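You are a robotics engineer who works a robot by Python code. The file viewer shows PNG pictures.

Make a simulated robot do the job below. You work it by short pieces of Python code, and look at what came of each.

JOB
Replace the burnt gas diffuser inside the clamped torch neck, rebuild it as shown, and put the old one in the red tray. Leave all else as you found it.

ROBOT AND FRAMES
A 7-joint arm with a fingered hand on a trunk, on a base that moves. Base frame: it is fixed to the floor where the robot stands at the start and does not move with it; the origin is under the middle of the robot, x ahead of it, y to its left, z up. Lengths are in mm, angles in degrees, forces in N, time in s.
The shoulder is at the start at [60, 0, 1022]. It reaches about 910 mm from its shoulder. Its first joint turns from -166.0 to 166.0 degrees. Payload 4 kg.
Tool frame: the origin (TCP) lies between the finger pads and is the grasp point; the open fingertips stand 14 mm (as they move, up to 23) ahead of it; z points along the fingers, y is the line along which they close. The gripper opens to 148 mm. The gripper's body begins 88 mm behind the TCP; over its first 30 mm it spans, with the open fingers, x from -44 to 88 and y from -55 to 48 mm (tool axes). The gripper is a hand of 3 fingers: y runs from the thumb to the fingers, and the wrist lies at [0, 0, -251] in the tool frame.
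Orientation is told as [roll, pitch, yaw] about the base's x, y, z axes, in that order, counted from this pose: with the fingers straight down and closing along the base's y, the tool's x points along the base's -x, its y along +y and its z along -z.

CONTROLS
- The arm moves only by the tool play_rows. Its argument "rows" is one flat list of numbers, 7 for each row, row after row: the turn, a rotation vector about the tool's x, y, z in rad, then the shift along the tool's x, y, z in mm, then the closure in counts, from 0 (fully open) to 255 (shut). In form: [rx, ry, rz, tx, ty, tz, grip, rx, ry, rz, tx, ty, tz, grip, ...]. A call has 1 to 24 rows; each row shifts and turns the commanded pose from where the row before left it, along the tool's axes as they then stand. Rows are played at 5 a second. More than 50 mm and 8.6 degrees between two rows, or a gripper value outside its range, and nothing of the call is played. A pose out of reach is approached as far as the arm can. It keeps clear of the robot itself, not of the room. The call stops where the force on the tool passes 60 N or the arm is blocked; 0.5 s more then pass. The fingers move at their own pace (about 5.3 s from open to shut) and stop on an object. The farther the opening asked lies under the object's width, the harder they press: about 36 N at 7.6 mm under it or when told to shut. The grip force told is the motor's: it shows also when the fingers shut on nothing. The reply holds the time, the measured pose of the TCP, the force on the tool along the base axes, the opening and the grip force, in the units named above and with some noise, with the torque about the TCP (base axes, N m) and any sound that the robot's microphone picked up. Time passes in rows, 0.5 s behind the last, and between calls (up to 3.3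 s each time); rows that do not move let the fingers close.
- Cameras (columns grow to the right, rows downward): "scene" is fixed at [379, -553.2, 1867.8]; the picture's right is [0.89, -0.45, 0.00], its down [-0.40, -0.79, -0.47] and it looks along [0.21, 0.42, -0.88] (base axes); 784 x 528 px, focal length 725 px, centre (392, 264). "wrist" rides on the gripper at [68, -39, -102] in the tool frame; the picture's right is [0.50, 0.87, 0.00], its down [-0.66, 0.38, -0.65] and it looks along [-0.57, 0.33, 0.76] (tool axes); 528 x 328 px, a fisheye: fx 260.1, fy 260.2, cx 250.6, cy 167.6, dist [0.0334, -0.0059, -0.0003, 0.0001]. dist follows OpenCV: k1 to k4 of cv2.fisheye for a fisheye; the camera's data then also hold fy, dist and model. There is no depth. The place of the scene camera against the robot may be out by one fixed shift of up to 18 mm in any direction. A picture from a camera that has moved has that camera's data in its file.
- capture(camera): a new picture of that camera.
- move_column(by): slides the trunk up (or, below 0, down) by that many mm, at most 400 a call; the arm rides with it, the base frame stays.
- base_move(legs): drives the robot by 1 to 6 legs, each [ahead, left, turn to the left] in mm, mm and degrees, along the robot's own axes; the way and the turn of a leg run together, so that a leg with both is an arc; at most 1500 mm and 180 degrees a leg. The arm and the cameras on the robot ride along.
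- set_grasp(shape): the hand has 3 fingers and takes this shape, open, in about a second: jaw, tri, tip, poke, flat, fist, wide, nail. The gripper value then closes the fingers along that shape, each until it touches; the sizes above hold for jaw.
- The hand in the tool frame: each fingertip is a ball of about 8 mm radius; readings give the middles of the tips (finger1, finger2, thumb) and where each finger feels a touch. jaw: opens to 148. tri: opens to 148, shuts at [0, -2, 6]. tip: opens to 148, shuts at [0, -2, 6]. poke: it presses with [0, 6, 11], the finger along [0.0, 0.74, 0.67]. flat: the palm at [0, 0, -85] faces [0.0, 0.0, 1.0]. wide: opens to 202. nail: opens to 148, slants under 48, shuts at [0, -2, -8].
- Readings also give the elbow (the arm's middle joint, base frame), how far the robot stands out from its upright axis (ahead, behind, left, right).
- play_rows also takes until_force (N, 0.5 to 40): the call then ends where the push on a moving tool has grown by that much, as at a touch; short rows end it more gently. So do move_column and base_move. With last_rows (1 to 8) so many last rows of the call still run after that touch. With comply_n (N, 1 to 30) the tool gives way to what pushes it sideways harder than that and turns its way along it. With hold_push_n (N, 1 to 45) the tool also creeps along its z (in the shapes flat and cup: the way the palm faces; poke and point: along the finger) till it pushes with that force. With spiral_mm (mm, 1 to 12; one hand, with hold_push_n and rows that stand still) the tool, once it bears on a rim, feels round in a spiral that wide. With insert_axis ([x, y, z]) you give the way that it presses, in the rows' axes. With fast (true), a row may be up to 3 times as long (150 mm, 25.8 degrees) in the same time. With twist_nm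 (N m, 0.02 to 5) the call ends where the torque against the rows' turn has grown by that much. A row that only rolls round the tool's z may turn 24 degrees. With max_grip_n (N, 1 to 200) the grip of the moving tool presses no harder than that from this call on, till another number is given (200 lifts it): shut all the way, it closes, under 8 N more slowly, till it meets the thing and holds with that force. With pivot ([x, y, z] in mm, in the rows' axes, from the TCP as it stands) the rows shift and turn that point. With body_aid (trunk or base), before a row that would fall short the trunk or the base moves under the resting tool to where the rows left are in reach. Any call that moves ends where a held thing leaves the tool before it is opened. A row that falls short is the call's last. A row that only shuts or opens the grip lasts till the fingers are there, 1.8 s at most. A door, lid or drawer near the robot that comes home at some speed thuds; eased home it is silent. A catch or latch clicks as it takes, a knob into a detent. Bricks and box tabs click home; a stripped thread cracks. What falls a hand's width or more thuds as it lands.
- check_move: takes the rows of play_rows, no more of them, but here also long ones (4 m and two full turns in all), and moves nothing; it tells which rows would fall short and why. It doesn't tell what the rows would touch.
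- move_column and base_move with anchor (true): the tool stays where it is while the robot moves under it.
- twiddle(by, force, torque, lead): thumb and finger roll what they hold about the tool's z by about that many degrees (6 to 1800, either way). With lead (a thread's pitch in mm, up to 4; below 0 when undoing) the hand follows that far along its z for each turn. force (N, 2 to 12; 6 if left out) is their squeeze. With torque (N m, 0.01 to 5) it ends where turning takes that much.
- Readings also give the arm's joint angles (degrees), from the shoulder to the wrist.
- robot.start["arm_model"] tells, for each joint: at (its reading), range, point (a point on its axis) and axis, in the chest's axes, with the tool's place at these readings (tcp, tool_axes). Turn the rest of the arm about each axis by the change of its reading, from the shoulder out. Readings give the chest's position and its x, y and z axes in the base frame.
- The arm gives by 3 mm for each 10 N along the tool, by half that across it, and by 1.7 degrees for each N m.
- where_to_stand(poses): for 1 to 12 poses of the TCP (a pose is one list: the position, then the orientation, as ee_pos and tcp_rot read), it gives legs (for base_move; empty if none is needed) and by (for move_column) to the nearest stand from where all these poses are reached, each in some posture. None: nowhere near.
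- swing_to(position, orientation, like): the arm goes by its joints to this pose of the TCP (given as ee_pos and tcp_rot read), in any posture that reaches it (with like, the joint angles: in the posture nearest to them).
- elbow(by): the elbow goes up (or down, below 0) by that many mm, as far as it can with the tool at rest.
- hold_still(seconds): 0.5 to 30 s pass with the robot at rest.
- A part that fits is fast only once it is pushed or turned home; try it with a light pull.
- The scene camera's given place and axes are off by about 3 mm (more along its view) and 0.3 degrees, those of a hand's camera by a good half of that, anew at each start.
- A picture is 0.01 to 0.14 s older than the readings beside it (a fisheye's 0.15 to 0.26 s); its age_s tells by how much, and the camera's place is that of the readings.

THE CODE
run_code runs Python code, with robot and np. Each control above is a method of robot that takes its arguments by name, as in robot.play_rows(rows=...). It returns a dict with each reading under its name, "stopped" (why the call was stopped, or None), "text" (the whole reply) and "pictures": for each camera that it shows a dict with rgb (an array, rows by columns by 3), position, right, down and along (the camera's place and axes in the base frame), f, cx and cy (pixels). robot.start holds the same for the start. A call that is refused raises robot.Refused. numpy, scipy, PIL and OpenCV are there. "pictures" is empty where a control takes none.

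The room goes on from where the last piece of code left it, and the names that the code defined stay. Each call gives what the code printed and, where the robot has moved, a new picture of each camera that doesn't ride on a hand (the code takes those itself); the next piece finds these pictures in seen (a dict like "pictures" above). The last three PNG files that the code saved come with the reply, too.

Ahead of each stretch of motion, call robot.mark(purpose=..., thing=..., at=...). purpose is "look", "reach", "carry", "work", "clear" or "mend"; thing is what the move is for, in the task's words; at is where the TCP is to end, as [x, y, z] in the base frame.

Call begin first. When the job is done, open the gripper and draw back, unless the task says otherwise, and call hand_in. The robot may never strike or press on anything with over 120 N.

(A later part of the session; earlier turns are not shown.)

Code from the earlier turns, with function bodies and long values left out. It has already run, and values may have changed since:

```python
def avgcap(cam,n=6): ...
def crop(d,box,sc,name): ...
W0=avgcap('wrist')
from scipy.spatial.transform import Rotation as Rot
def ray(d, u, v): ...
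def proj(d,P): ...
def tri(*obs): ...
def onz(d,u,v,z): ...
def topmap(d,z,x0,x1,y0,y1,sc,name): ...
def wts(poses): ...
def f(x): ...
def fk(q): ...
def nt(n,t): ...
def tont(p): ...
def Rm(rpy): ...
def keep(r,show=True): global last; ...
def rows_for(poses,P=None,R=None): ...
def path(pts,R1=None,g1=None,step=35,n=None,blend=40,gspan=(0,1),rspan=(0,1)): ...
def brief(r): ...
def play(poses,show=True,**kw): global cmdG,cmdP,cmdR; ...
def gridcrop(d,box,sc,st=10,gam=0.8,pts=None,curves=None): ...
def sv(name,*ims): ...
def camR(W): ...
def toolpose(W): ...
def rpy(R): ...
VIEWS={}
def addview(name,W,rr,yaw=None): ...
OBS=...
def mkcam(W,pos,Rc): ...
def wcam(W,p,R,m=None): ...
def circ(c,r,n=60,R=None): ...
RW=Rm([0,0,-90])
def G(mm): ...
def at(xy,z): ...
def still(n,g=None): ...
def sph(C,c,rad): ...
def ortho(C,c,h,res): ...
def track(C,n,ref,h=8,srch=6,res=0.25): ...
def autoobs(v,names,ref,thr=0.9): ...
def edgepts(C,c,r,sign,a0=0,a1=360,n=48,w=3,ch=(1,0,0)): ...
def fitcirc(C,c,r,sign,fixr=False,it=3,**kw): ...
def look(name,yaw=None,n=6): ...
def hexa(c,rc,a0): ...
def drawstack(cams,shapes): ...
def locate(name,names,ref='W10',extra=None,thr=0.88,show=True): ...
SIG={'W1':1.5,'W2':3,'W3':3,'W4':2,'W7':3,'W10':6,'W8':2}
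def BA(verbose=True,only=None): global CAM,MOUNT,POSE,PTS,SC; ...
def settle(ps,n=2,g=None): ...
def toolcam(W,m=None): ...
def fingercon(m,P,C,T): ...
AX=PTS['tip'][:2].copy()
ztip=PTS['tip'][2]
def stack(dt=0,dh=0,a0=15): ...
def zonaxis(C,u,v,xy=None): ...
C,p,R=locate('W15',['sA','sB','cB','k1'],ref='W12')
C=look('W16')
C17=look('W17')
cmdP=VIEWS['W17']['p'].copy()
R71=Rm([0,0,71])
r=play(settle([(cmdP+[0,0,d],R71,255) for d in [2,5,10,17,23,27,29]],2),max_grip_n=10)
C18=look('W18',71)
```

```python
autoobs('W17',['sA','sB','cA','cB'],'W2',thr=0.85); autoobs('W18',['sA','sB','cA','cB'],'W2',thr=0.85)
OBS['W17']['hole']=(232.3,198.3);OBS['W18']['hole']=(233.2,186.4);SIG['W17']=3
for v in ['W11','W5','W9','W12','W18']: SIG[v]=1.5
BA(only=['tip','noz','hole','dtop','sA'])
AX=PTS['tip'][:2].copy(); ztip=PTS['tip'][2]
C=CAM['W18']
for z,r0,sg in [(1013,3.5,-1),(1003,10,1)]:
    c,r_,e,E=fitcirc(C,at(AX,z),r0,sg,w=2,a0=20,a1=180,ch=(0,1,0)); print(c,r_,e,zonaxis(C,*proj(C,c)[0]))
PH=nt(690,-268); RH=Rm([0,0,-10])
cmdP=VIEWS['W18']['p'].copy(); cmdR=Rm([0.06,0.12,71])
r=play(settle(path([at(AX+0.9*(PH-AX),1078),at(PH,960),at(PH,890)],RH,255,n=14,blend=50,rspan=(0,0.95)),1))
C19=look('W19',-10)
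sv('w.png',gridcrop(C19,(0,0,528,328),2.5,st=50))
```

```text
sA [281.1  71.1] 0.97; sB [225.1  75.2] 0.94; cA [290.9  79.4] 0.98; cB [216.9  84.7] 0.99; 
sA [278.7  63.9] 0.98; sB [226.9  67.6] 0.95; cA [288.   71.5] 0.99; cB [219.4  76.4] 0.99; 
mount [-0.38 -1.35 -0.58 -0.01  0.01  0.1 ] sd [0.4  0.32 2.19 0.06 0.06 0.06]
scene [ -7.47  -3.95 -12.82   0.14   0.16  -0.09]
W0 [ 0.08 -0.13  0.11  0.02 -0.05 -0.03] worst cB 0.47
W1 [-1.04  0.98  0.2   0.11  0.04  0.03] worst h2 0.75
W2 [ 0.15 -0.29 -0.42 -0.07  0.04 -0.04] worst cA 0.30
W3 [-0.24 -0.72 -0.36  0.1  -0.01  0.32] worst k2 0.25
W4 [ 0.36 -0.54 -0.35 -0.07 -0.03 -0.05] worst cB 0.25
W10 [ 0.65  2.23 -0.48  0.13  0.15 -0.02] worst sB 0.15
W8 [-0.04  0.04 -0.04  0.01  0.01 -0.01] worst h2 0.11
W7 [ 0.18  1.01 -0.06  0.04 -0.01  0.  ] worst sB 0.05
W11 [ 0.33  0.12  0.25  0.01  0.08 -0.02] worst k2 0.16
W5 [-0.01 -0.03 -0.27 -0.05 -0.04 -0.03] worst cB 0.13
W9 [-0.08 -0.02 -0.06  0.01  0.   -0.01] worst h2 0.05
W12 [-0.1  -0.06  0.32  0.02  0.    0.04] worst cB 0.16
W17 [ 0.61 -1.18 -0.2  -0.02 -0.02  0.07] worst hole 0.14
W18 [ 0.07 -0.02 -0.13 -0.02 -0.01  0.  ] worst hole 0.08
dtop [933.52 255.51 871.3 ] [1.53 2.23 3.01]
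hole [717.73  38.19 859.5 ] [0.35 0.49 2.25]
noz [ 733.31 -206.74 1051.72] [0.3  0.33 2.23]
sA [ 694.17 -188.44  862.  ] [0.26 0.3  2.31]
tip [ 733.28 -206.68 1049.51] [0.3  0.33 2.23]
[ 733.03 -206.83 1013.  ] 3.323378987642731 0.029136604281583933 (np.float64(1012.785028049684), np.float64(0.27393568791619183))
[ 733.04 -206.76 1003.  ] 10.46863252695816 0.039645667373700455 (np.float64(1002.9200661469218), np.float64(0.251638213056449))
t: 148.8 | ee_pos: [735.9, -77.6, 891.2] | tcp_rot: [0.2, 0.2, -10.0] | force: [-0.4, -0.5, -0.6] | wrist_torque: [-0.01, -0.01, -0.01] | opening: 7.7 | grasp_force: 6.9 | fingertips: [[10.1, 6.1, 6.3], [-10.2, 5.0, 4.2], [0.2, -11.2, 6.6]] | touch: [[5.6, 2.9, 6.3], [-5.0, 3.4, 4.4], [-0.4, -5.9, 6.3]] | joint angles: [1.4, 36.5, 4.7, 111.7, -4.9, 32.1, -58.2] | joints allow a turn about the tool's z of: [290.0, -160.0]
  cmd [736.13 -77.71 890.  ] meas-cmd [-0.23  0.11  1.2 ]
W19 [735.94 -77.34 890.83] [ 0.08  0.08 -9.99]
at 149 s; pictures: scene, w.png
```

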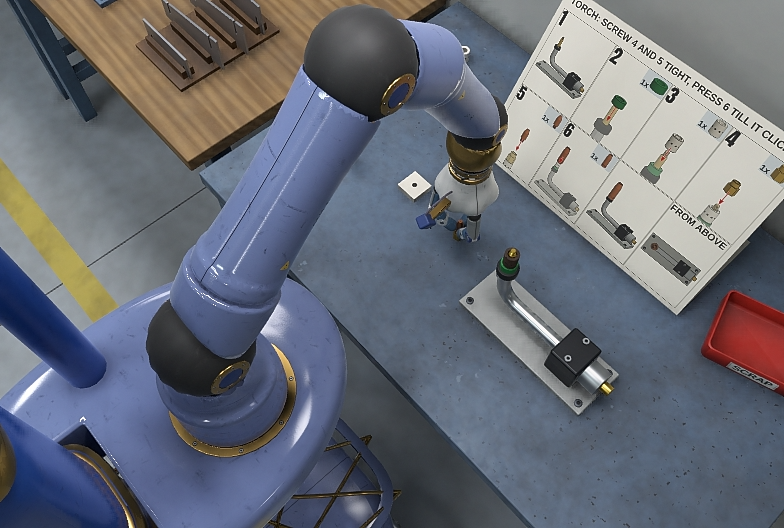

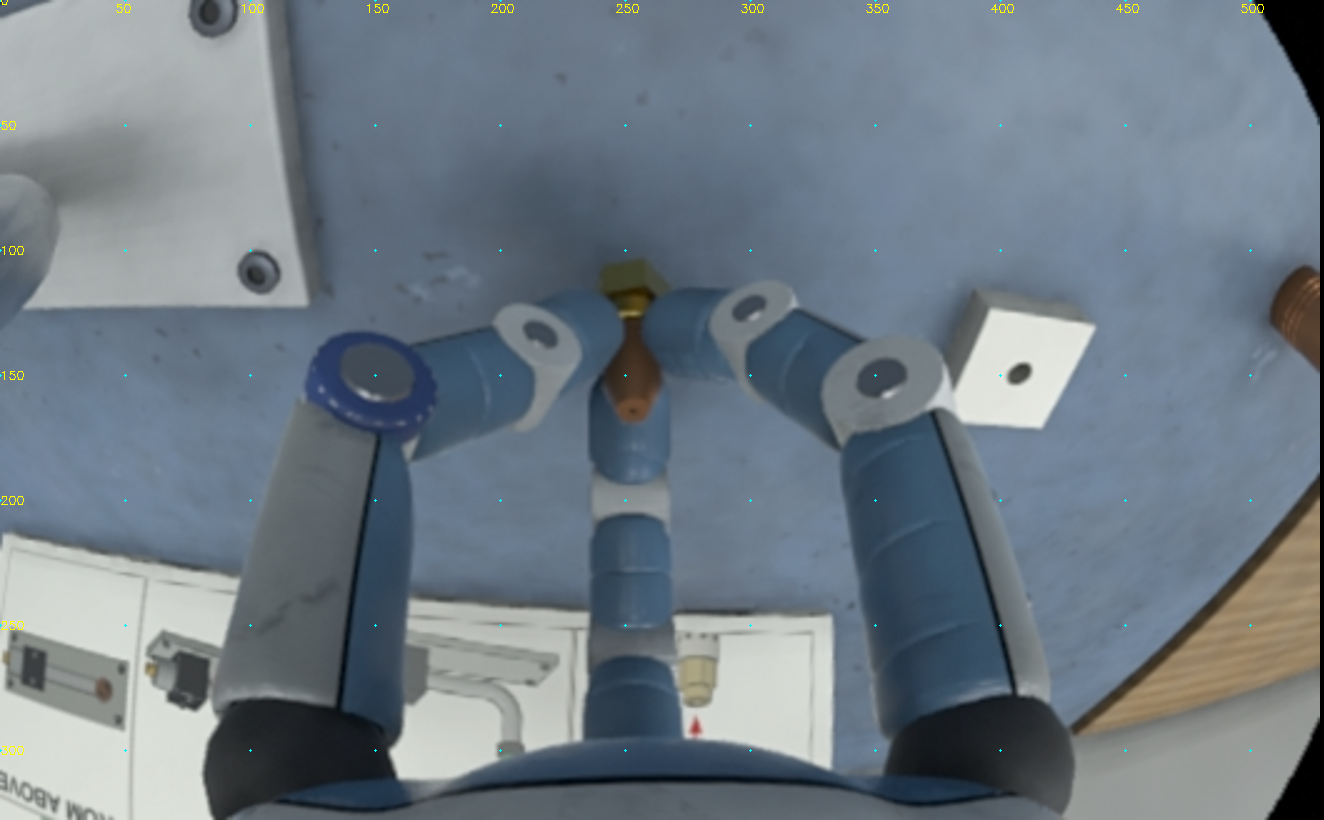

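```python
z0=cmdP[2]
r=play([(at(PH,z0-d),RH,255) for d in np.r_[1.5,3,np.arange(3.7,11,0.7)]],until_force=2)
C20=look('W20',-10)
sv('a.png',gridcrop(C19,(215,85,290,180),8),gridcrop(C20,(215,85,290,180),8))
```

```text
STOPPED stopped in row 9: the force on the tool changed by as much as was asked; the commanded pose now lies on the row's line, as far along as the tool got
t: 151.2 | ee_pos: [737.1, -75.4, 885.1] | tcp_rot: [0.2, 0.2, -9.9] | force: [0.9, -0.2, 0.2] | wrist_torque: [-0.02, -0.02, 0.03] | opening: 8.7 | grasp_force: 9.0 | fingertips: [[10.0, 5.1, 5.8], [-10.2, 5.0, 4.2], [0.5, -11.9, 5.0]] | touch: [[5.3, 1.5, 5.5], [-5.5, 2.2, 5.1], [-0.2, -6.4, 4.8]] | joint angles: [1.3, 37.4, 4.6, 111.5, -5.1, 31.3, -58.0] | joints allow a turn about the tool's z of: [290.0, -160.0] | stopped in row 9: the force on the tool changed by as much as was asked; the commanded pose now lies on the row's line, as far along as the tool got
  cmd [736.13 -77.71 879.3 ] meas-cmd [0.97 2.31 5.8 ]
W20 [736.24 -75.8  884.49] [ 0.09  0.09 -9.93]
at 151 s; pictures: scene, a.png
```

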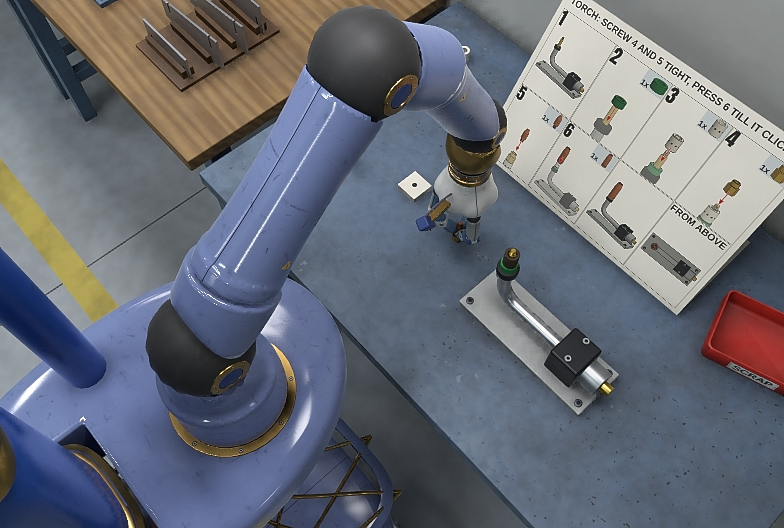

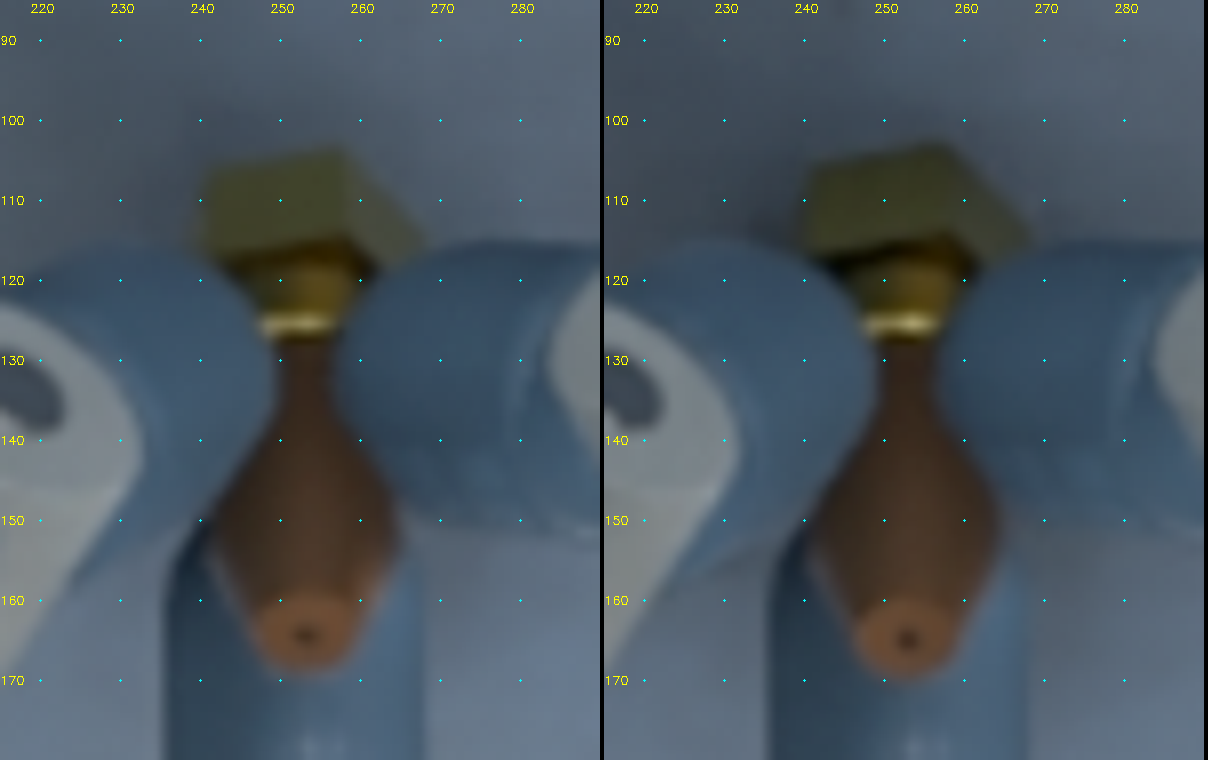

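```python
cmdP=VIEWS['W20']['p'].copy(); cmdR=Rm([0.12,0.12,-9.95]); PHOLD=cmdP.copy()
robot.mark(purpose='clear',thing='tip holder with the contact tip',at=[*PHOLD[:2].tolist(),930])
r=play([(cmdP,cmdR,G(30))])
C21=look('W21',-10)
sv('a.png',gridcrop(C21,(200,85,305,200),8))
```

```text
t: 152.5 | ee_pos: [737.1, -75.4, 885.0] | tcp_rot: [0.2, 0.2, -9.9] | force: [-0.4, 0.1, 0.3] | mean force: [-0.12, 0.14, 0.39] | wrist_torque: [0.04, 0.0, -0.05] | opening: 30.1 | grasp_force: 0.1 | fingertips: [[19.8, 10.8, 6.2], [-19.6, 10.2, 5.9], [-0.4, -22.9, 6.1]] | joint angles: [1.3, 37.4, 4.6, 111.5, -5.1, 31.3, -58.0] | joints allow a turn about the tool's z of: [290.0, -160.0]
  cmd [736.24 -75.8  884.49] meas-cmd [0.86 0.4  0.51]
W21 [736.19 -75.8  884.39] [ 0.09  0.09 -9.93]
at 153 s; pictures: scene, a.png
```

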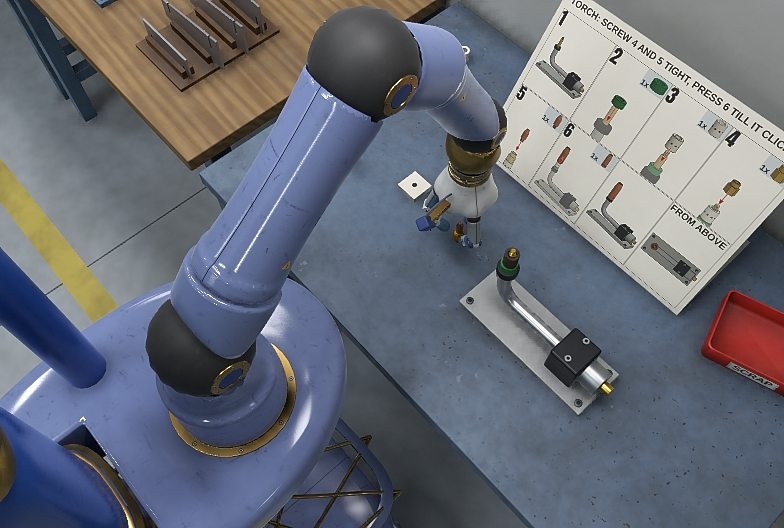

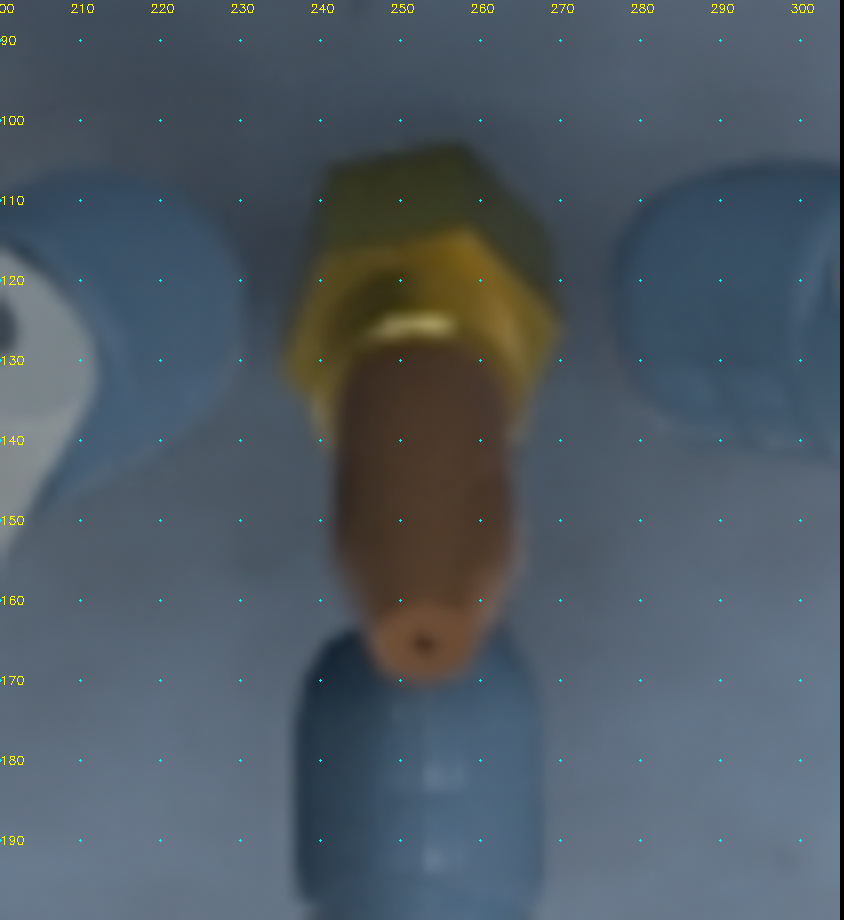

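```python
robot.mark(purpose='reach',thing='burnt gas diffuser',at=[*AX.tolist(),999])
r=play(settle(path([at(PHOLD,1062),at(AX,1062),at(AX,1032)],RH,G(32),n=13,blend=45),2))
C22=look('W22',-10)
autoobs('W21',['sB','cB','hole','h1','h2'],'W2',thr=0.85); autoobs('W22',['sA','sB','cA','cB','k1','k2','sC'],'W2',thr=0.88)
SIG['W21']=1.5;SIG['W22']=1.5
BA(only=['tip','noz','hole','dtop','sA'])
AX=PTS['tip'][:2].copy(); ztip=PTS['tip'][2]
C=CAM['W22']
sv('w.png',gridcrop(C,(0,0,528,328),2.5,st=50))
sv('a.png',gridcrop(C,(215,60,290,150),10,curves=[proj(C,circ(at(AX,z),r_)) for z,r_ in [(1012.8,3.3),(1003,10.4)]]))
```

```text
t: 155.6 | ee_pos: [732.7, -207.3, 1031.3] | tcp_rot: [-0.2, -0.3, -9.9] | force: [0.0, -0.2, 0.5] | mean force: [-0.3, -0.15, 0.15] | wrist_torque: [0.03, -0.01, -0.02] | opening: 31.5 | grasp_force: 0.2 | fingertips: [[19.8, 10.8, 6.2], [-21.6, 11.8, 6.0], [0.4, -24.2, 6.0]] | joint angles: [16.8, 16.8, 2.3, 112.2, -1.2, 50.8, -78.7] | joints allow a turn about the tool's z of: [310.0, -100.0]
  cmd [ 733.28 -206.68 1032.  ] meas-cmd [-0.58 -0.62 -0.7 ]
W22 [ 732.9  -207.36 1032.15] [-0.14 -0.11 -9.94]
sB [ 95.4 115.6] 0.82; cB [117.  129.2] 0.94; hole [414.1 156.8] 0.93; h1 [445.9 137. ] 0.98; h2 [422.6 179. ] 0.99; 
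sA [283.7  27.8] 0.99; sB [275.4  85.3] 0.6; cA [296.5  17.8] 0.99; cB [284.7  94.7] 0.97; k1 [101.1  51.8] 0.94; k2 [107.7  89.1] 0.93; sC [88.1 28. ] 0.97; 
mount [-0.27 -1.46 -0.68 -0.01  0.02  0.06] sd [0.34 0.27 2.2  0.06 0.05 0.06]
scene [ -7.21  -4.33 -12.92   0.17   0.13  -0.1 ]
W0 [ 0.08 -0.12  0.1   0.02 -0.05 -0.02] worst cB 0.47
W1 [-1.04  1.17  0.18  0.14  0.05  0.03] worst h2 0.76
W2 [ 0.19 -0.11 -0.32 -0.03  0.04 -0.06] worst cA 0.26
W3 [-0.22 -0.57 -0.33  0.11 -0.    0.31] worst k2 0.25
W4 [ 0.37 -0.41 -0.34 -0.06 -0.03 -0.05] worst cB 0.25
W10 [ 0.66  2.38 -0.45  0.14  0.15 -0.03] worst sB 0.15
W8 [-0.18  0.04 -0.05  0.01  0.   -0.01] worst h2 0.13
W7 [ 0.21  1.16 -0.06  0.04 -0.01  0.  ] worst sB 0.06
W11 [ 0.34  0.25  0.26  0.01  0.08 -0.03] worst k2 0.22
W5 [-0.01  0.09 -0.27 -0.04 -0.04 -0.02] worst cB 0.14
W9 [-0.2  -0.03 -0.09  0.01  0.   -0.01] worst hole 0.08
W12 [-0.09  0.07  0.32  0.03  0.    0.04] worst cB 0.16
W17 [ 0.39 -0.88 -0.09  0.   -0.01  0.08] worst hole 0.16
W18 [-0.12  0.24 -0.02  0.01  0.01  0.01] worst cA 0.07
W21 [ 0.52 -0.62 -0.45 -0.03 -0.01  0.  ] worst hole 0.17
W22 [-0.09 -0.42  0.29 -0.04 -0.    0.01] worst k1 0.19
dtop [933.2  255.91 871.66] [1.49 2.18 2.99]
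hole [717.39  38.61 859.74] [0.32 0.42 2.25]
noz [ 733.23 -206.49 1051.84] [0.29 0.29 2.23]
sA [ 694.01 -188.21  862.19] [0.25 0.25 2.27]
tip [ 733.2  -206.44 1049.61] [0.29 0.29 2.23]
at 156 s; pictures: scene, w.png, a.png
```

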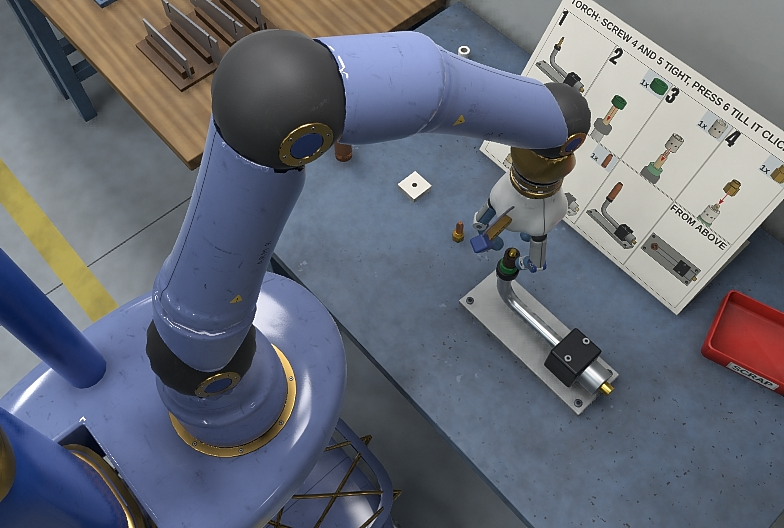

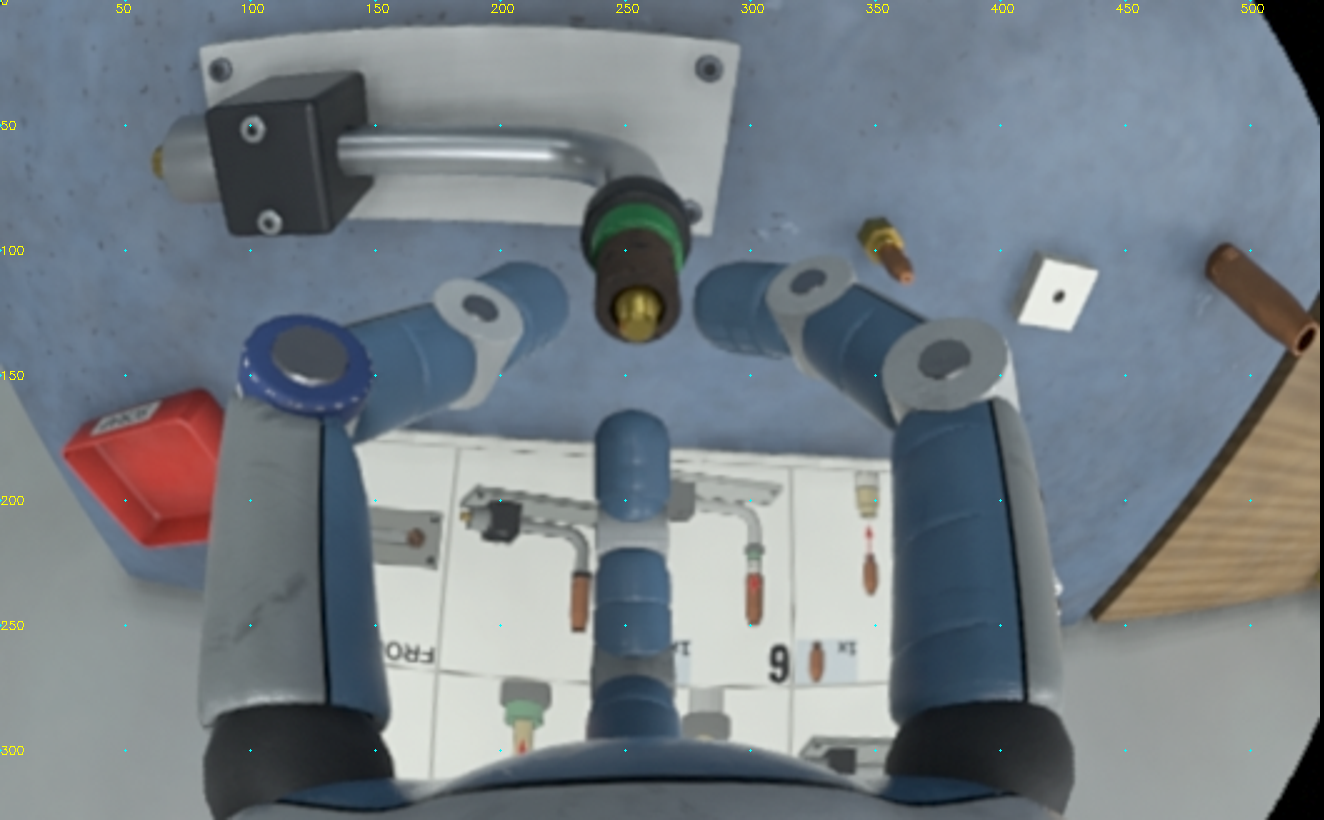

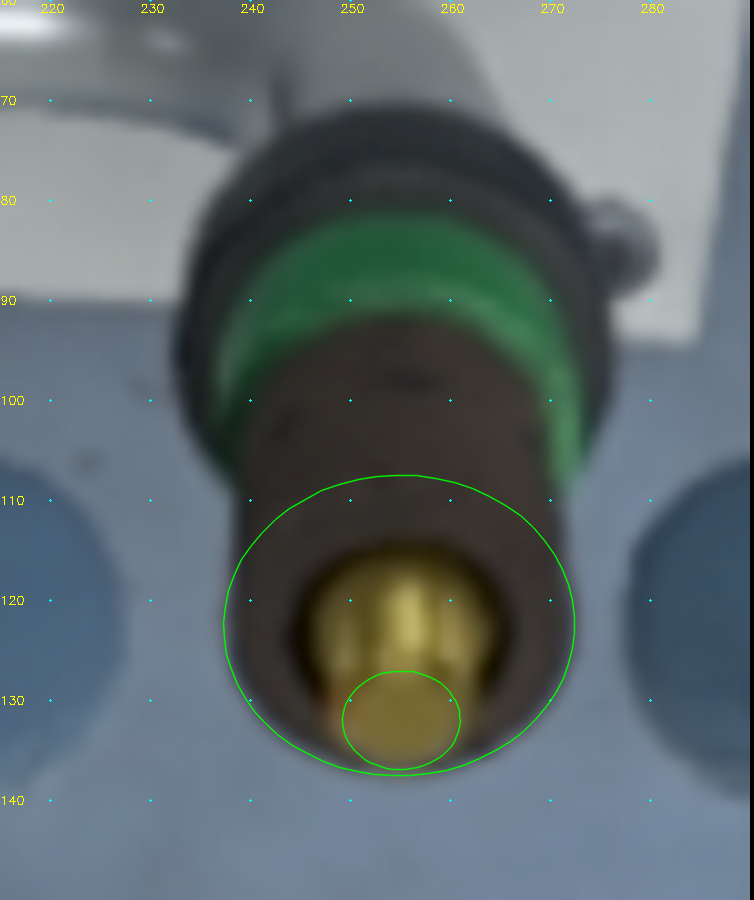

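```python
cmdP=(POSE['W22'][0]+cmdP)/2; cmdR=Rm([-0.1,-0.1,-10])
ps=path([at(AX,1015),at(AX,999)],RH,G(26),n=6)
r=play(settle(ps,1)+[(ps[-1][0],RH,255)]*3,max_grip_n=12)
C=look('W23',-10); C,p,R=locate('W23',['sA','cA','k1','k2','sC'],ref='W22'); print(AX-p[:2])
sv('a.png',gridcrop(C,(200,75,305,200),7,curves=[proj(C,circ(at(AX,z),r_)) for z,r_ in [(1012.8,3.3),(1003,10.2)]]))
sv('b.png',gridcrop(CAM['W22'],(15,145,100,230),7),gridcrop(CAM['W2'],(145,165,240,245),7))
sv('w.png',gridcrop(CAM['W11'],(280,170,365,270),7),gridcrop(SC,(670,270,784,410),5))
```

```text
t: 158.5 | ee_pos: [732.1, -206.7, 998.1] | tcp_rot: [-0.2, -0.3, -9.9] | force: [-0.8, -0.5, 0.1] | mean force: [-0.08, 0.09, 0.09] | wrist_torque: [0.0, 0.01, 0.0] | opening: 17.1 | grasp_force: 12.2 | fingertips: [[12.6, 7.8, 4.8], [-13.9, 7.2, 4.8], [0.1, -15.4, 5.1]] | touch: [[9.4, 6.6, 5.8], [-8.8, 4.9, 4.8], [-0.1, -9.5, 4.8]] | joint angles: [16.7, 20.2, 2.3, 114.4, -1.5, 45.2, -78.3] | joints allow a turn about the tool's z of: [300.0, -150.0]
  cmd [ 733.2  -206.44  999.  ] meas-cmd [-1.1  -0.26 -0.9 ]
W23 [ 733.   -206.52  997.61] [-0.09 -0.12 -9.96]
 vis ['sA', 'cA', 'k1', 'k2', 'sC'] pose [ 732.68 -207.11  998.16] [-0.14 -0.12 -9.93] d [-0.32 -0.59  0.55 -0.05 -0.    0.04] rms px 0.17
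[0.52 0.68]
at 159 s; pictures: scene, a.png, b.png, w.png
```

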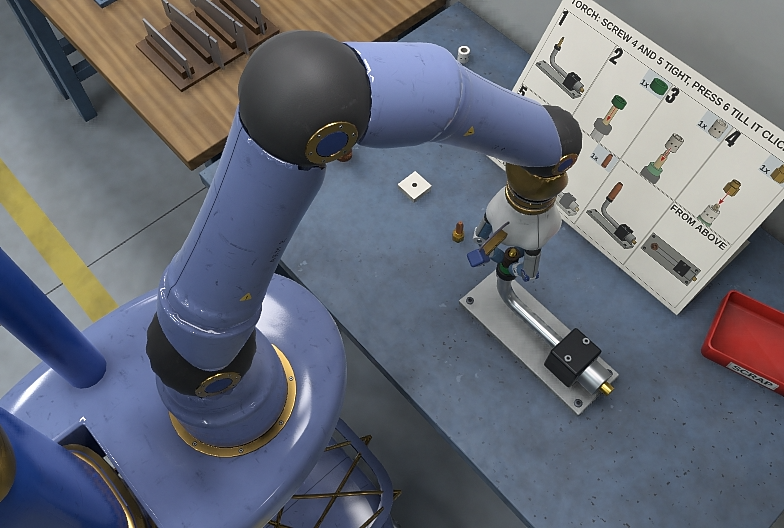

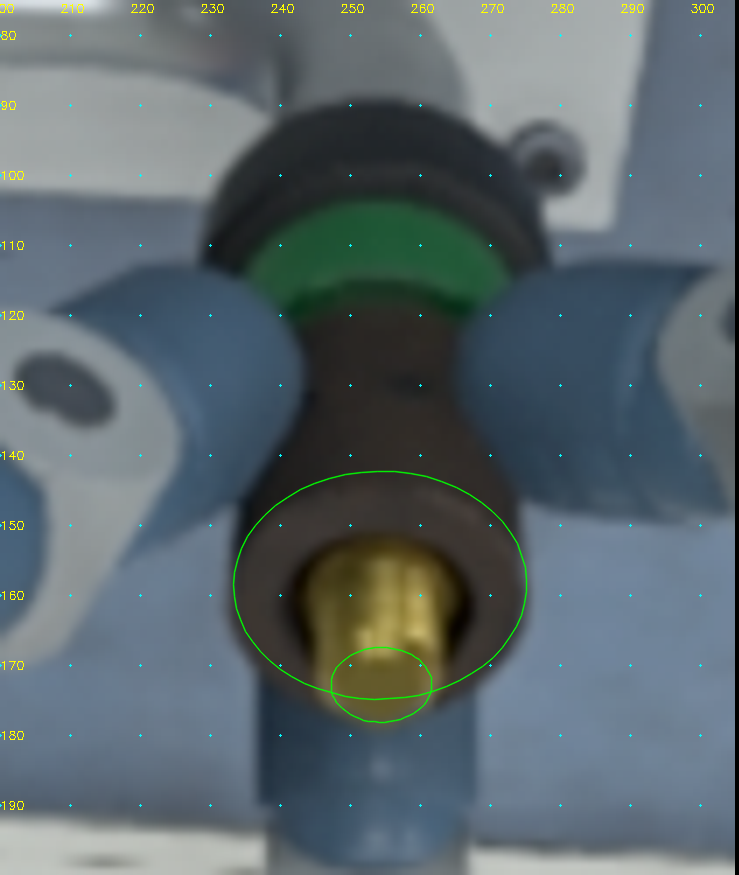

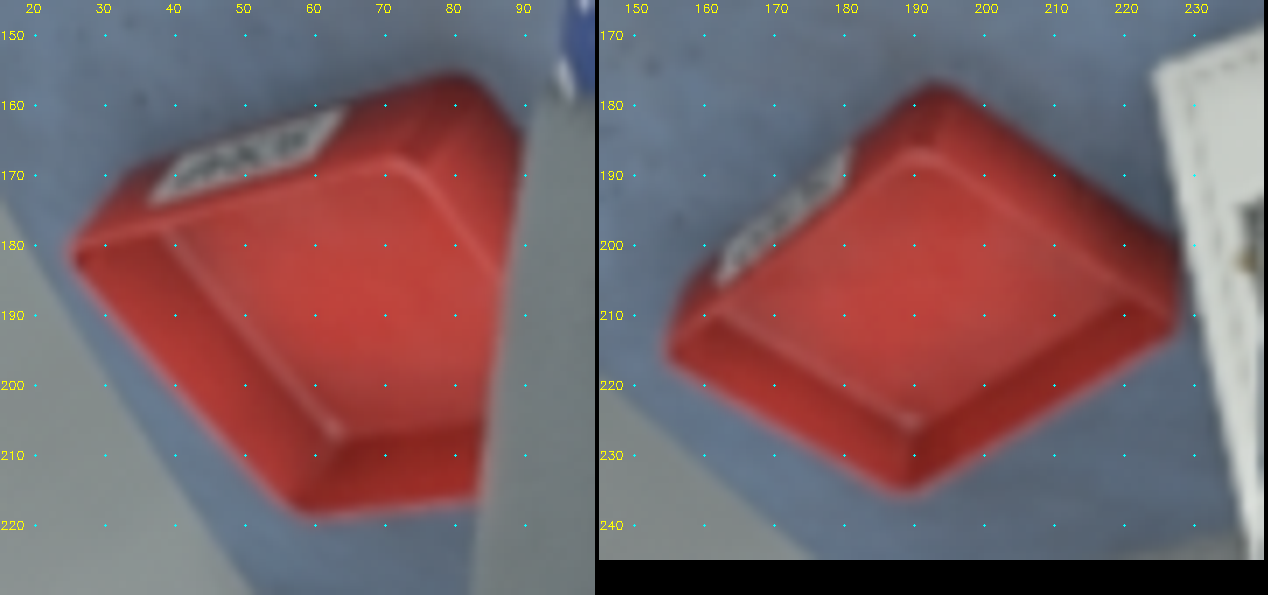

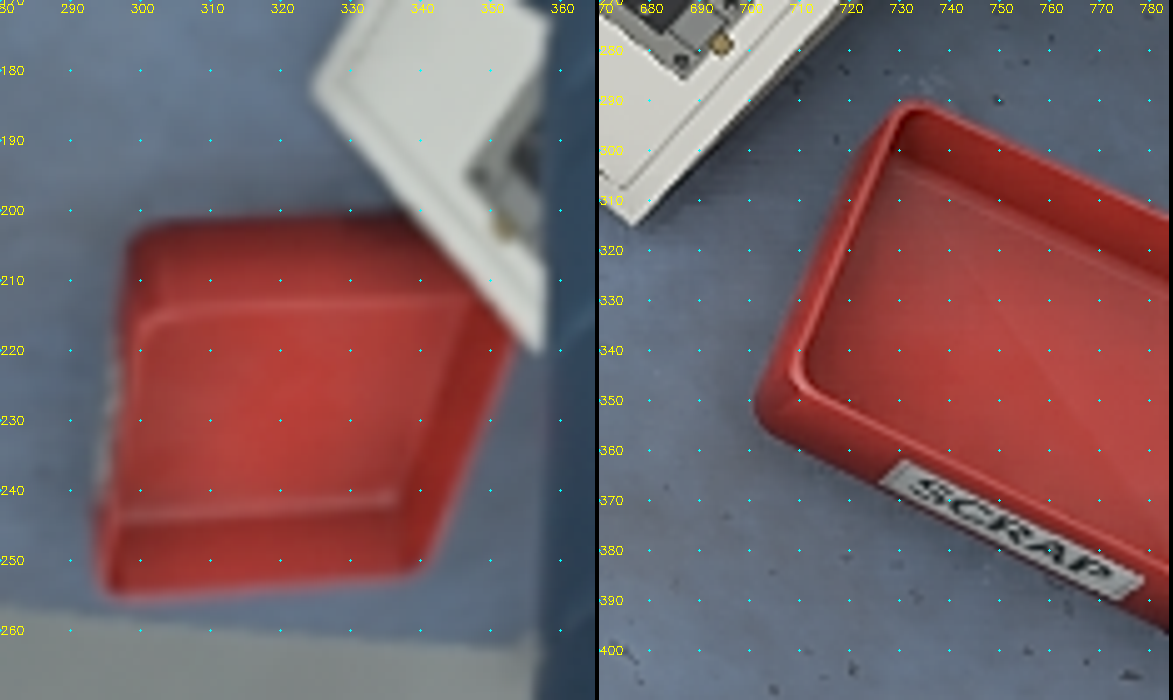

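```python
TA=tri((CAM['W22'],72.5,166),(CAM['W2'],190.5,185),(CAM['W11'],300,214.3),(SC,707.5,346.5))
TB=tri((CAM['W22'],23.5,180.7),(CAM['W2'],153,215.5),(CAM['W11'],294.5,255.8))
TC=tri((CAM['W22'],57,219.5),(CAM['W2'],188.5,237),(CAM['W11'],340.5,252))
TD=tri((CAM['W2'],229.5,211),(SC,731.5,288.5))
for t in (TA,TB,TC,TD): print(t)
print('sheet corner',tri((CAM['W11'],324.5,182),(CAM['W2'],224,175),(SC,677,315)))
sho=np.array([269,-226.5])+nt(60,0); TM=(TA[0]+TB[0]+TC[0]+TD[0])/4; print(TM,np.linalg.norm(TM[:2]-sho))
def lean(yaw,az,deg):
    """fingers point outward (toward azimuth az) by deg"""
    a=np.radians(az); return Rot.from_rotvec(np.radians(deg)*np.array([np.sin(a),-np.cos(a),0])).as_matrix()@Rm([0,0,yaw])
print(lean(-10,0,20)[:,2])
for d in [10,14,18,22]:
    tgt=at(TM[:2]+[-8,20],872); Rl=lean(-20,-19,d)
    print(d,np.linalg.norm(tgt-251*Rl[:,2]-at(sho,1146.4)),robot.check_move(rows=rows_for([(at(AX,1050),RH,255),(tgt+[0,0,70],Rl,255),(tgt,Rl,255)]))['text'])
```

```text
(array([ 955.78, -413.19,  881.01]), [1.1, 1.18, 0.28, 0.89])
(array([1036.44, -536.61,  882.17]), [0.04, 1.21, 1.19])
(array([1131.83, -481.39,  880.22]), [0.69, 0.24, 0.7])
(array([1049.73, -354.28,  878.01]), [0.64, 0.64])
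sheet corner (array([ 965.77, -347.04,  851.32]), [0.61, 0.93, 0.36])
[1043.44 -446.37  880.35] 754.2822000757905
[ 0.34  0.   -0.94]
10 697.5949373715495 would fall short: row 2, 3 (row 2: the arm is stretched; short by 45.0 mm and 2.0 degrees; no clear posture reaches the last pose from here; it does with the base 100.0 mm ahead and 0.0 to the left; it does with the tool turned by [-10.0, -28.0, 0.0] degrees about the base axes; with body_aid the robot looks for a place from which the rows are in reach)
fingertips at the last pose, as now bent (base frame): [[1026.0, -415.0, 865.0], [1051.0, -424.0, 869.0], [1030.0, -441.0, 867.0]]
14 680.6400072370749 would fall short: row 2, 3 (row 2: the arm is stretched; short by 24.0 mm and 1.0 degrees; no clear posture reaches the last pose from here; it does with the base 100.0 mm ahead and 0.0 to the left; it does with the tool turned by [12.0, -27.0, 5.0] degrees about the base axes; with body_aid the robot looks for a place from which the rows are in reach)
fingertips at the last pose, as now bent (base frame): [[1027.0, -415.0, 864.0], [1051.0, -424.0, 870.0], [1031.0, -441.0, 867.0]]
18 664.0722990955106 every row is in reach
fingertips at the last pose, as now bent (base frame): [[1027.0, -416.0, 863.0], [1052.0, -424.0, 871.0], [1031.0, -441.0, 867.0]]
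22 648.0052728554701 every row is in reach
fingertips at the last pose, as now bent (base frame): [[1028.0, -416.0, 862.0], [1051.0, -424.0, 872.0], [1031.0, -442.0, 867.0]]
at 159 s; pictures: scene
```

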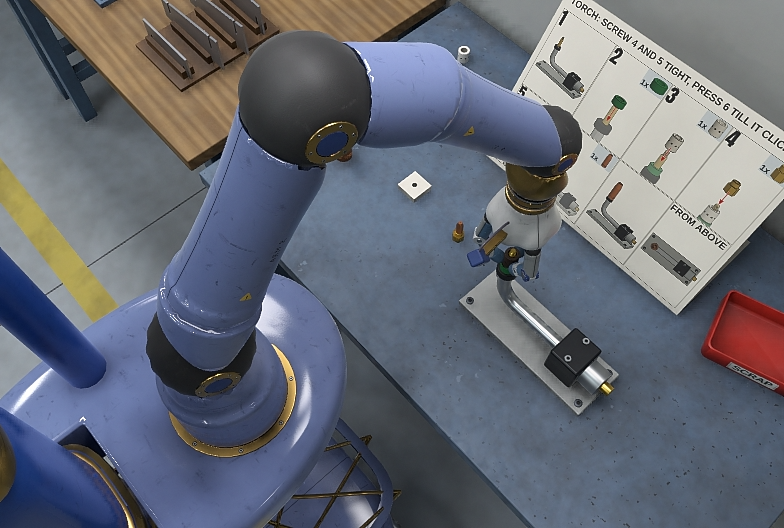

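```python
c=toolcam(W0)
def onplane(C,u,v,n,d):
    o,w=ray(C,u,v); return o+w*(d-o@n)/(w@n)
e1=np.array([.866,.5,0]);n1=np.array([.5,-.866,0])
for nm,uv,off_ in [('f1 dist',(322,113),9),('f1 mid',(378,143),11)]:
    q=onplane(c,*uv,n1,off_); print(nm,q@e1,q[2])
for nm,uv,off_ in [('th dist',(192,123),9),('th mid',(123,142),12)]:
    q=onplane(c,*uv,np.array([1.,0,0]),off_); print(nm,-q[1],q[2])
def fingers(p,R,op=31):
    out=[]; s=(op-31)/2
    for az,ch in [(30,[(23.5,6,8),(40,2,10),(57,-29,12),(38,-88,12)]),(150,[(23.5,6,8),(40,2,10),(57,-29,12),(38,-88,12)]),(-90,[(23.5,6,8),(33,-7,10),(57,-31,13),(38,-88,13)])]:
        ch=np.array(ch,float); ch[:,0]+=s*np.array([1,1,.6,0]); e=np.array([np.cos(np.radians(az)),np.sin(np.radians(az)),0])
        for a,b in zip(ch[:-1],ch[1:]):
            for u in np.linspace(0,1,8):
                q=a+(b-a)*u; out.append([*(p+R@(e*q[0]+[0,0,q[1]])),q[2]])
    return np.array(out)
rim=np.concatenate([np.linspace(a[0],b[0],80) for a,b in [(TA,TB),(TB,TC),(TC,TD),(TD,TA)]])
def clear(p,R,op,pts): F=fingers(p,R,op); return (np.linalg.norm(F[:,None,:3]-pts[None],axis=2)-F[:,3:]).min()
res=[]
for yaw in range(-70,21,10):
  for dx in range(-20,21,5):
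    for dy in range(-20,31,5):
        p=at(TM[:2]+[dx,dy],873); Rl=lean(yaw,-18,22)
        res.append((round(clear(p,Rl,30,rim),1),yaw,dx,dy,round(np.linalg.norm(p-251*Rl[:,2]-at(sho,1146.4)))))
res=[x for x in res if x[4]<=655]; res.sort(reverse=True); print(res[:12])
```

```text
f1 dist 38.53364761817006 -7.78455936704502
f1 mid 51.27457895791814 -40.59837724668609
th dist 34.39574688546115 -12.78035990634038
th mid 53.37840009896735 -42.661056599316524
[(np.float64(4.0), 20, -20, -20, 649), (np.float64(3.8), 10, -5, 5, 655), (np.float64(3.3), -20, -20, 30, 634), (np.float64(2.9), -10, -20, 30, 634), (np.float64(2.4), 0, -10, -5, 654), (np.float64(2.4), -70, -20, -20, 649), (np.float64(2.3), -10, -10, -5, 654), (np.float64(2.1), 0, -10, 0, 652), (np.float64(1.8), 20, -5, 15, 652), (np.float64(1.8), 20, -20, -15, 648), (np.float64(1.8), 10, -5, 10, 654), (np.float64(1.7), -60, -20, -20, 649)]
at 159 s; pictures: none, as the robot has not moved
```

```python
def fingers(p,R,op=31):
    out=[]; s=(op-31)/2; f_=[(23.5,6,8.5),(38.5,-7.5,10),(52,-40,12),(38,-88,12)]
    for az,ch in [(30,f_),(150,f_),(-90,[(23.5,6,8.5),(34.5,-12.5,10),(54,-42,13),(38,-88,13)])]:
        ch=np.array(ch,float); ch[:,0]+=s*np.array([1,1,.6,0]); e=np.array([np.cos(np.radians(az)),np.sin(np.radians(az)),0])
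        for a,b in zip(ch[:-1],ch[1:]):
            for u in np.linspace(0,1,8):
                q=a+(b-a)*u; out.append([*(p+R@(e*q[0]+[0,0,q[1]])),q[2]])
    return np.array(out)
res=[]
for yaw in range(-70,21,10):
  for dx in range(-20,21,5):
    for dy in range(-20,31,5):
        p=at(TM[:2]+[dx,dy],873); Rl=lean(yaw,-18,22)
        res.append((float(round(clear(p,Rl,30,rim),1)),yaw,dx,dy,round(np.linalg.norm(p-251*Rl[:,2]-at(sho,1146.4)))))
res=[x for x in res if x[4]<=655]; res.sort(reverse=True); print(res[:12]); print([x for x in res if x[1]==-20][:4])
print('sheet edge', tri((CAM['W1'],329/2.5,592/2.5),(CAM['W2'],600/2.5,620/2.5)),tri((CAM['W2'],1213/2.5,647/2.5),(SC,570,-10)))
```

```text
[(6.5, -10, -10, -5, 654), (6.4, 10, -5, 5, 655), (6.4, 0, -10, 0, 652), (5.5, 20, -5, 15, 652), (5.5, 10, -5, 10, 654), (5.2, 0, -5, 5, 655), (5.0, 0, -10, -5, 654), (4.7, -70, 0, 30, 653), (4.4, -10, -10, 0, 652), (4.4, -10, -10, -10, 655), (4.2, -70, 0, 25, 654), (4.1, -30, -5, 5, 655)]
[(3.6, -20, -10, 0, 652), (3.0, -20, -5, 5, 655), (1.8, -20, -10, -5, 654), (1.1, -20, -10, 5, 650)]
sheet edge (array([1022.94, -320.94, 1030.1 ]), [32.54, 32.54]) (array([ 988.41,   87.54, 1117.27]), [1.32, 1.32])
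at 159 s; pictures: none, as the robot has not moved
```

```python
RT=lean(-10,-18,22); PT=at(TM[:2]+[-9,-5],873)
robot.mark(purpose='carry',thing='burnt gas diffuser',at=PT.tolist())
xy=AX+[0.3,0.3]
r=play([(at(xy,999+d),RH,255) for d in [3,8,15,23,32,42,50]])
C24=look('W24',-10); S24=avgcap('scene')
sv('a.png',gridcrop(C24,(200,45,305,200),6),gridcrop(S24,(480,210,550,290),10))
```

```text
t: 160.3 | ee_pos: [732.9, -206.9, 1048.7] | tcp_rot: [-0.2, -0.4, -9.9] | force: [-0.1, -0.2, 0.1] | wrist_torque: [-0.01, -0.02, -0.05] | opening: 17.2 | grasp_force: 12.2 | fingertips: [[13.7, 7.2, 4.6], [-12.3, 8.2, 5.1], [0.1, -15.4, 5.1]] | touch: [[8.4, 4.4, 5.7], [-8.5, 3.9, 5.1], [0.1, -10.1, 4.6]] | joint angles: [16.9, 15.4, 2.5, 111.0, -1.2, 53.4, -78.5] | joints allow a turn about the tool's z of: [310.0, -100.0]
  cmd [ 733.5  -206.14 1049.  ] meas-cmd [-0.6  -0.76 -0.3 ]
W24 [ 732.93 -206.65 1048.93] [-0.1  -0.15 -9.96]
at 160 s; pictures: scene, a.png
```

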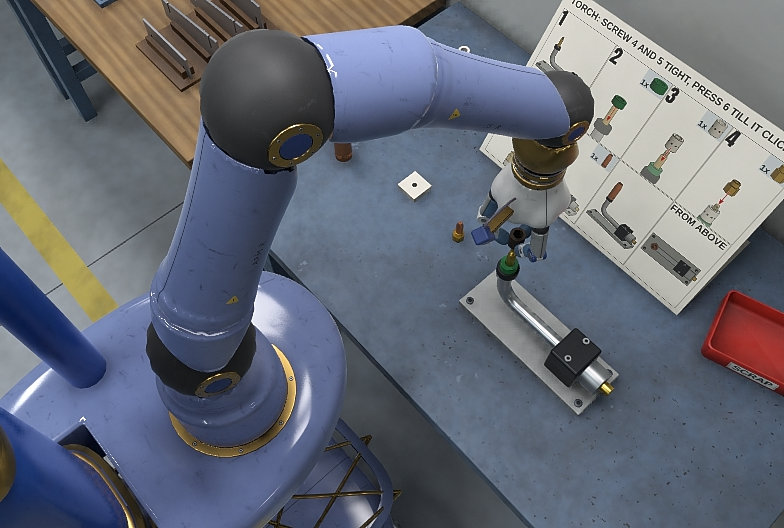

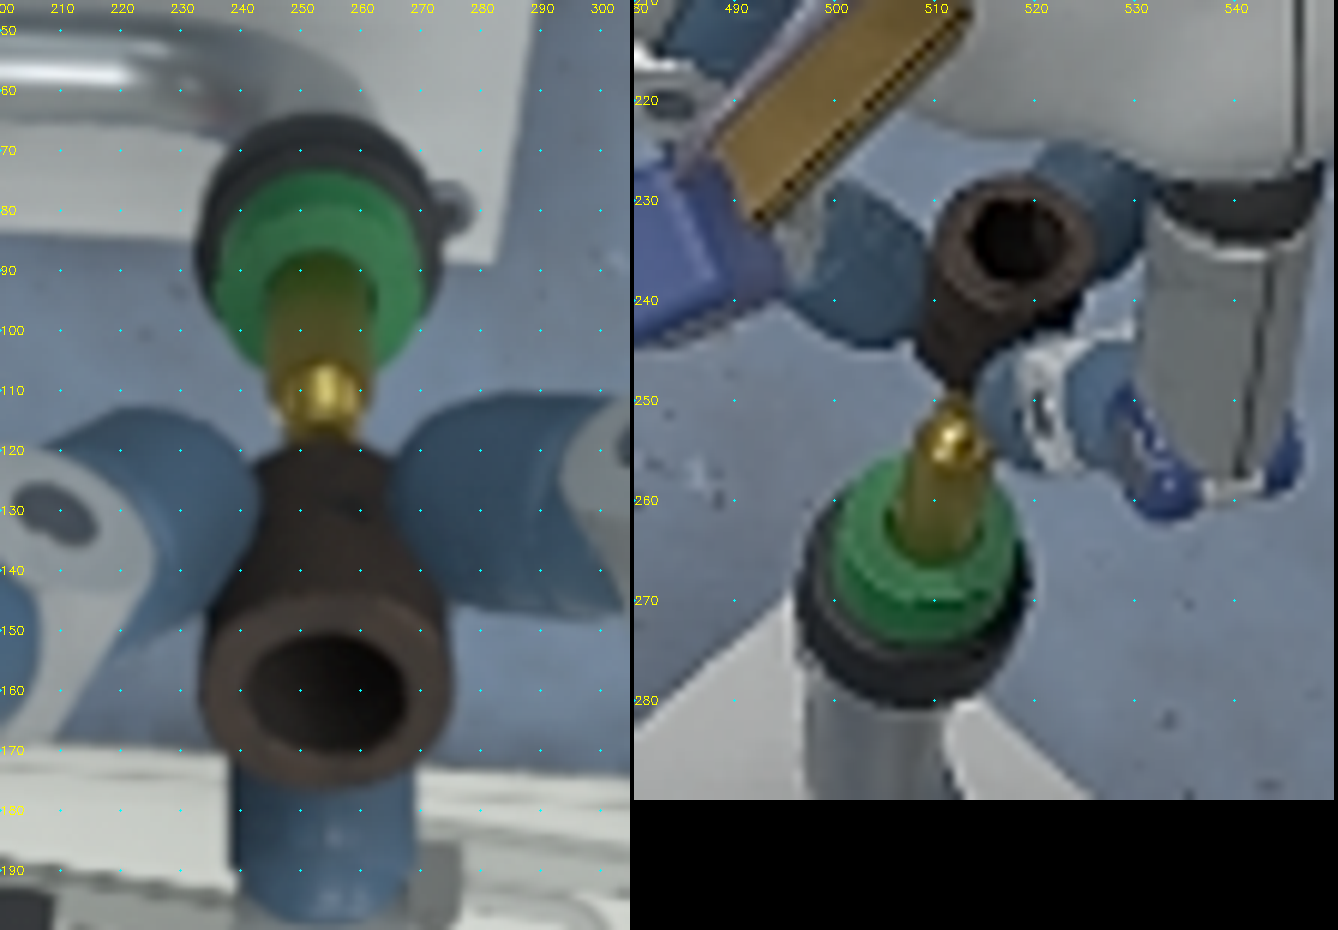

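```python
pre=PT+[-6,2,38]
ps=path([[830,-370,1050],[1005,-445,975],pre],RT,255,n=14,blend=70,rspan=(0.1,0.9))
print(robot.check_move(rows=rows_for(ps+[(PT,RT,255)]))['text'])
r=play(settle(ps,1))
C=look('W25')
sv('w.png',gridcrop(C,(0,0,528,328),2.5,st=50,curves=[proj(C,rim)]))
```

```text
every row is in reach
fingertips at the last pose, as now bent (base frame): [[1024.0, -442.0, 862.0], [1049.0, -447.0, 872.0], [1033.0, -467.0, 869.0]]
t: 163.8 | ee_pos: [1027.3, -450.1, 910.8] | tcp_rot: [-3.4, -21.9, -9.3] | force: [-0.2, 0.2, 0.0] | wrist_torque: [0.0, 0.0, 0.03] | opening: 17.2 | grasp_force: 12.2 | fingertips: [[13.7, 7.2, 4.6], [-13.7, 7.7, 5.0], [0.1, -15.4, 5.1]] | touch: [[9.0, 6.5, 4.8], [-9.3, 5.0, 5.4], [0.3, -9.8, 4.5]] | joint angles: [34.4, 71.6, 0.1, 38.2, 0.3, 48.1, -99.3] | joints allow a turn about the tool's z of: [290.0, -80.0]
  cmd [1028.44 -449.37  911.  ] meas-cmd [-1.14 -0.73 -0.2 ]
W25 [1027.5  -449.76  910.7 ] [ -3.36 -21.88  -9.32]
at 164 s; pictures: scene, w.png
```

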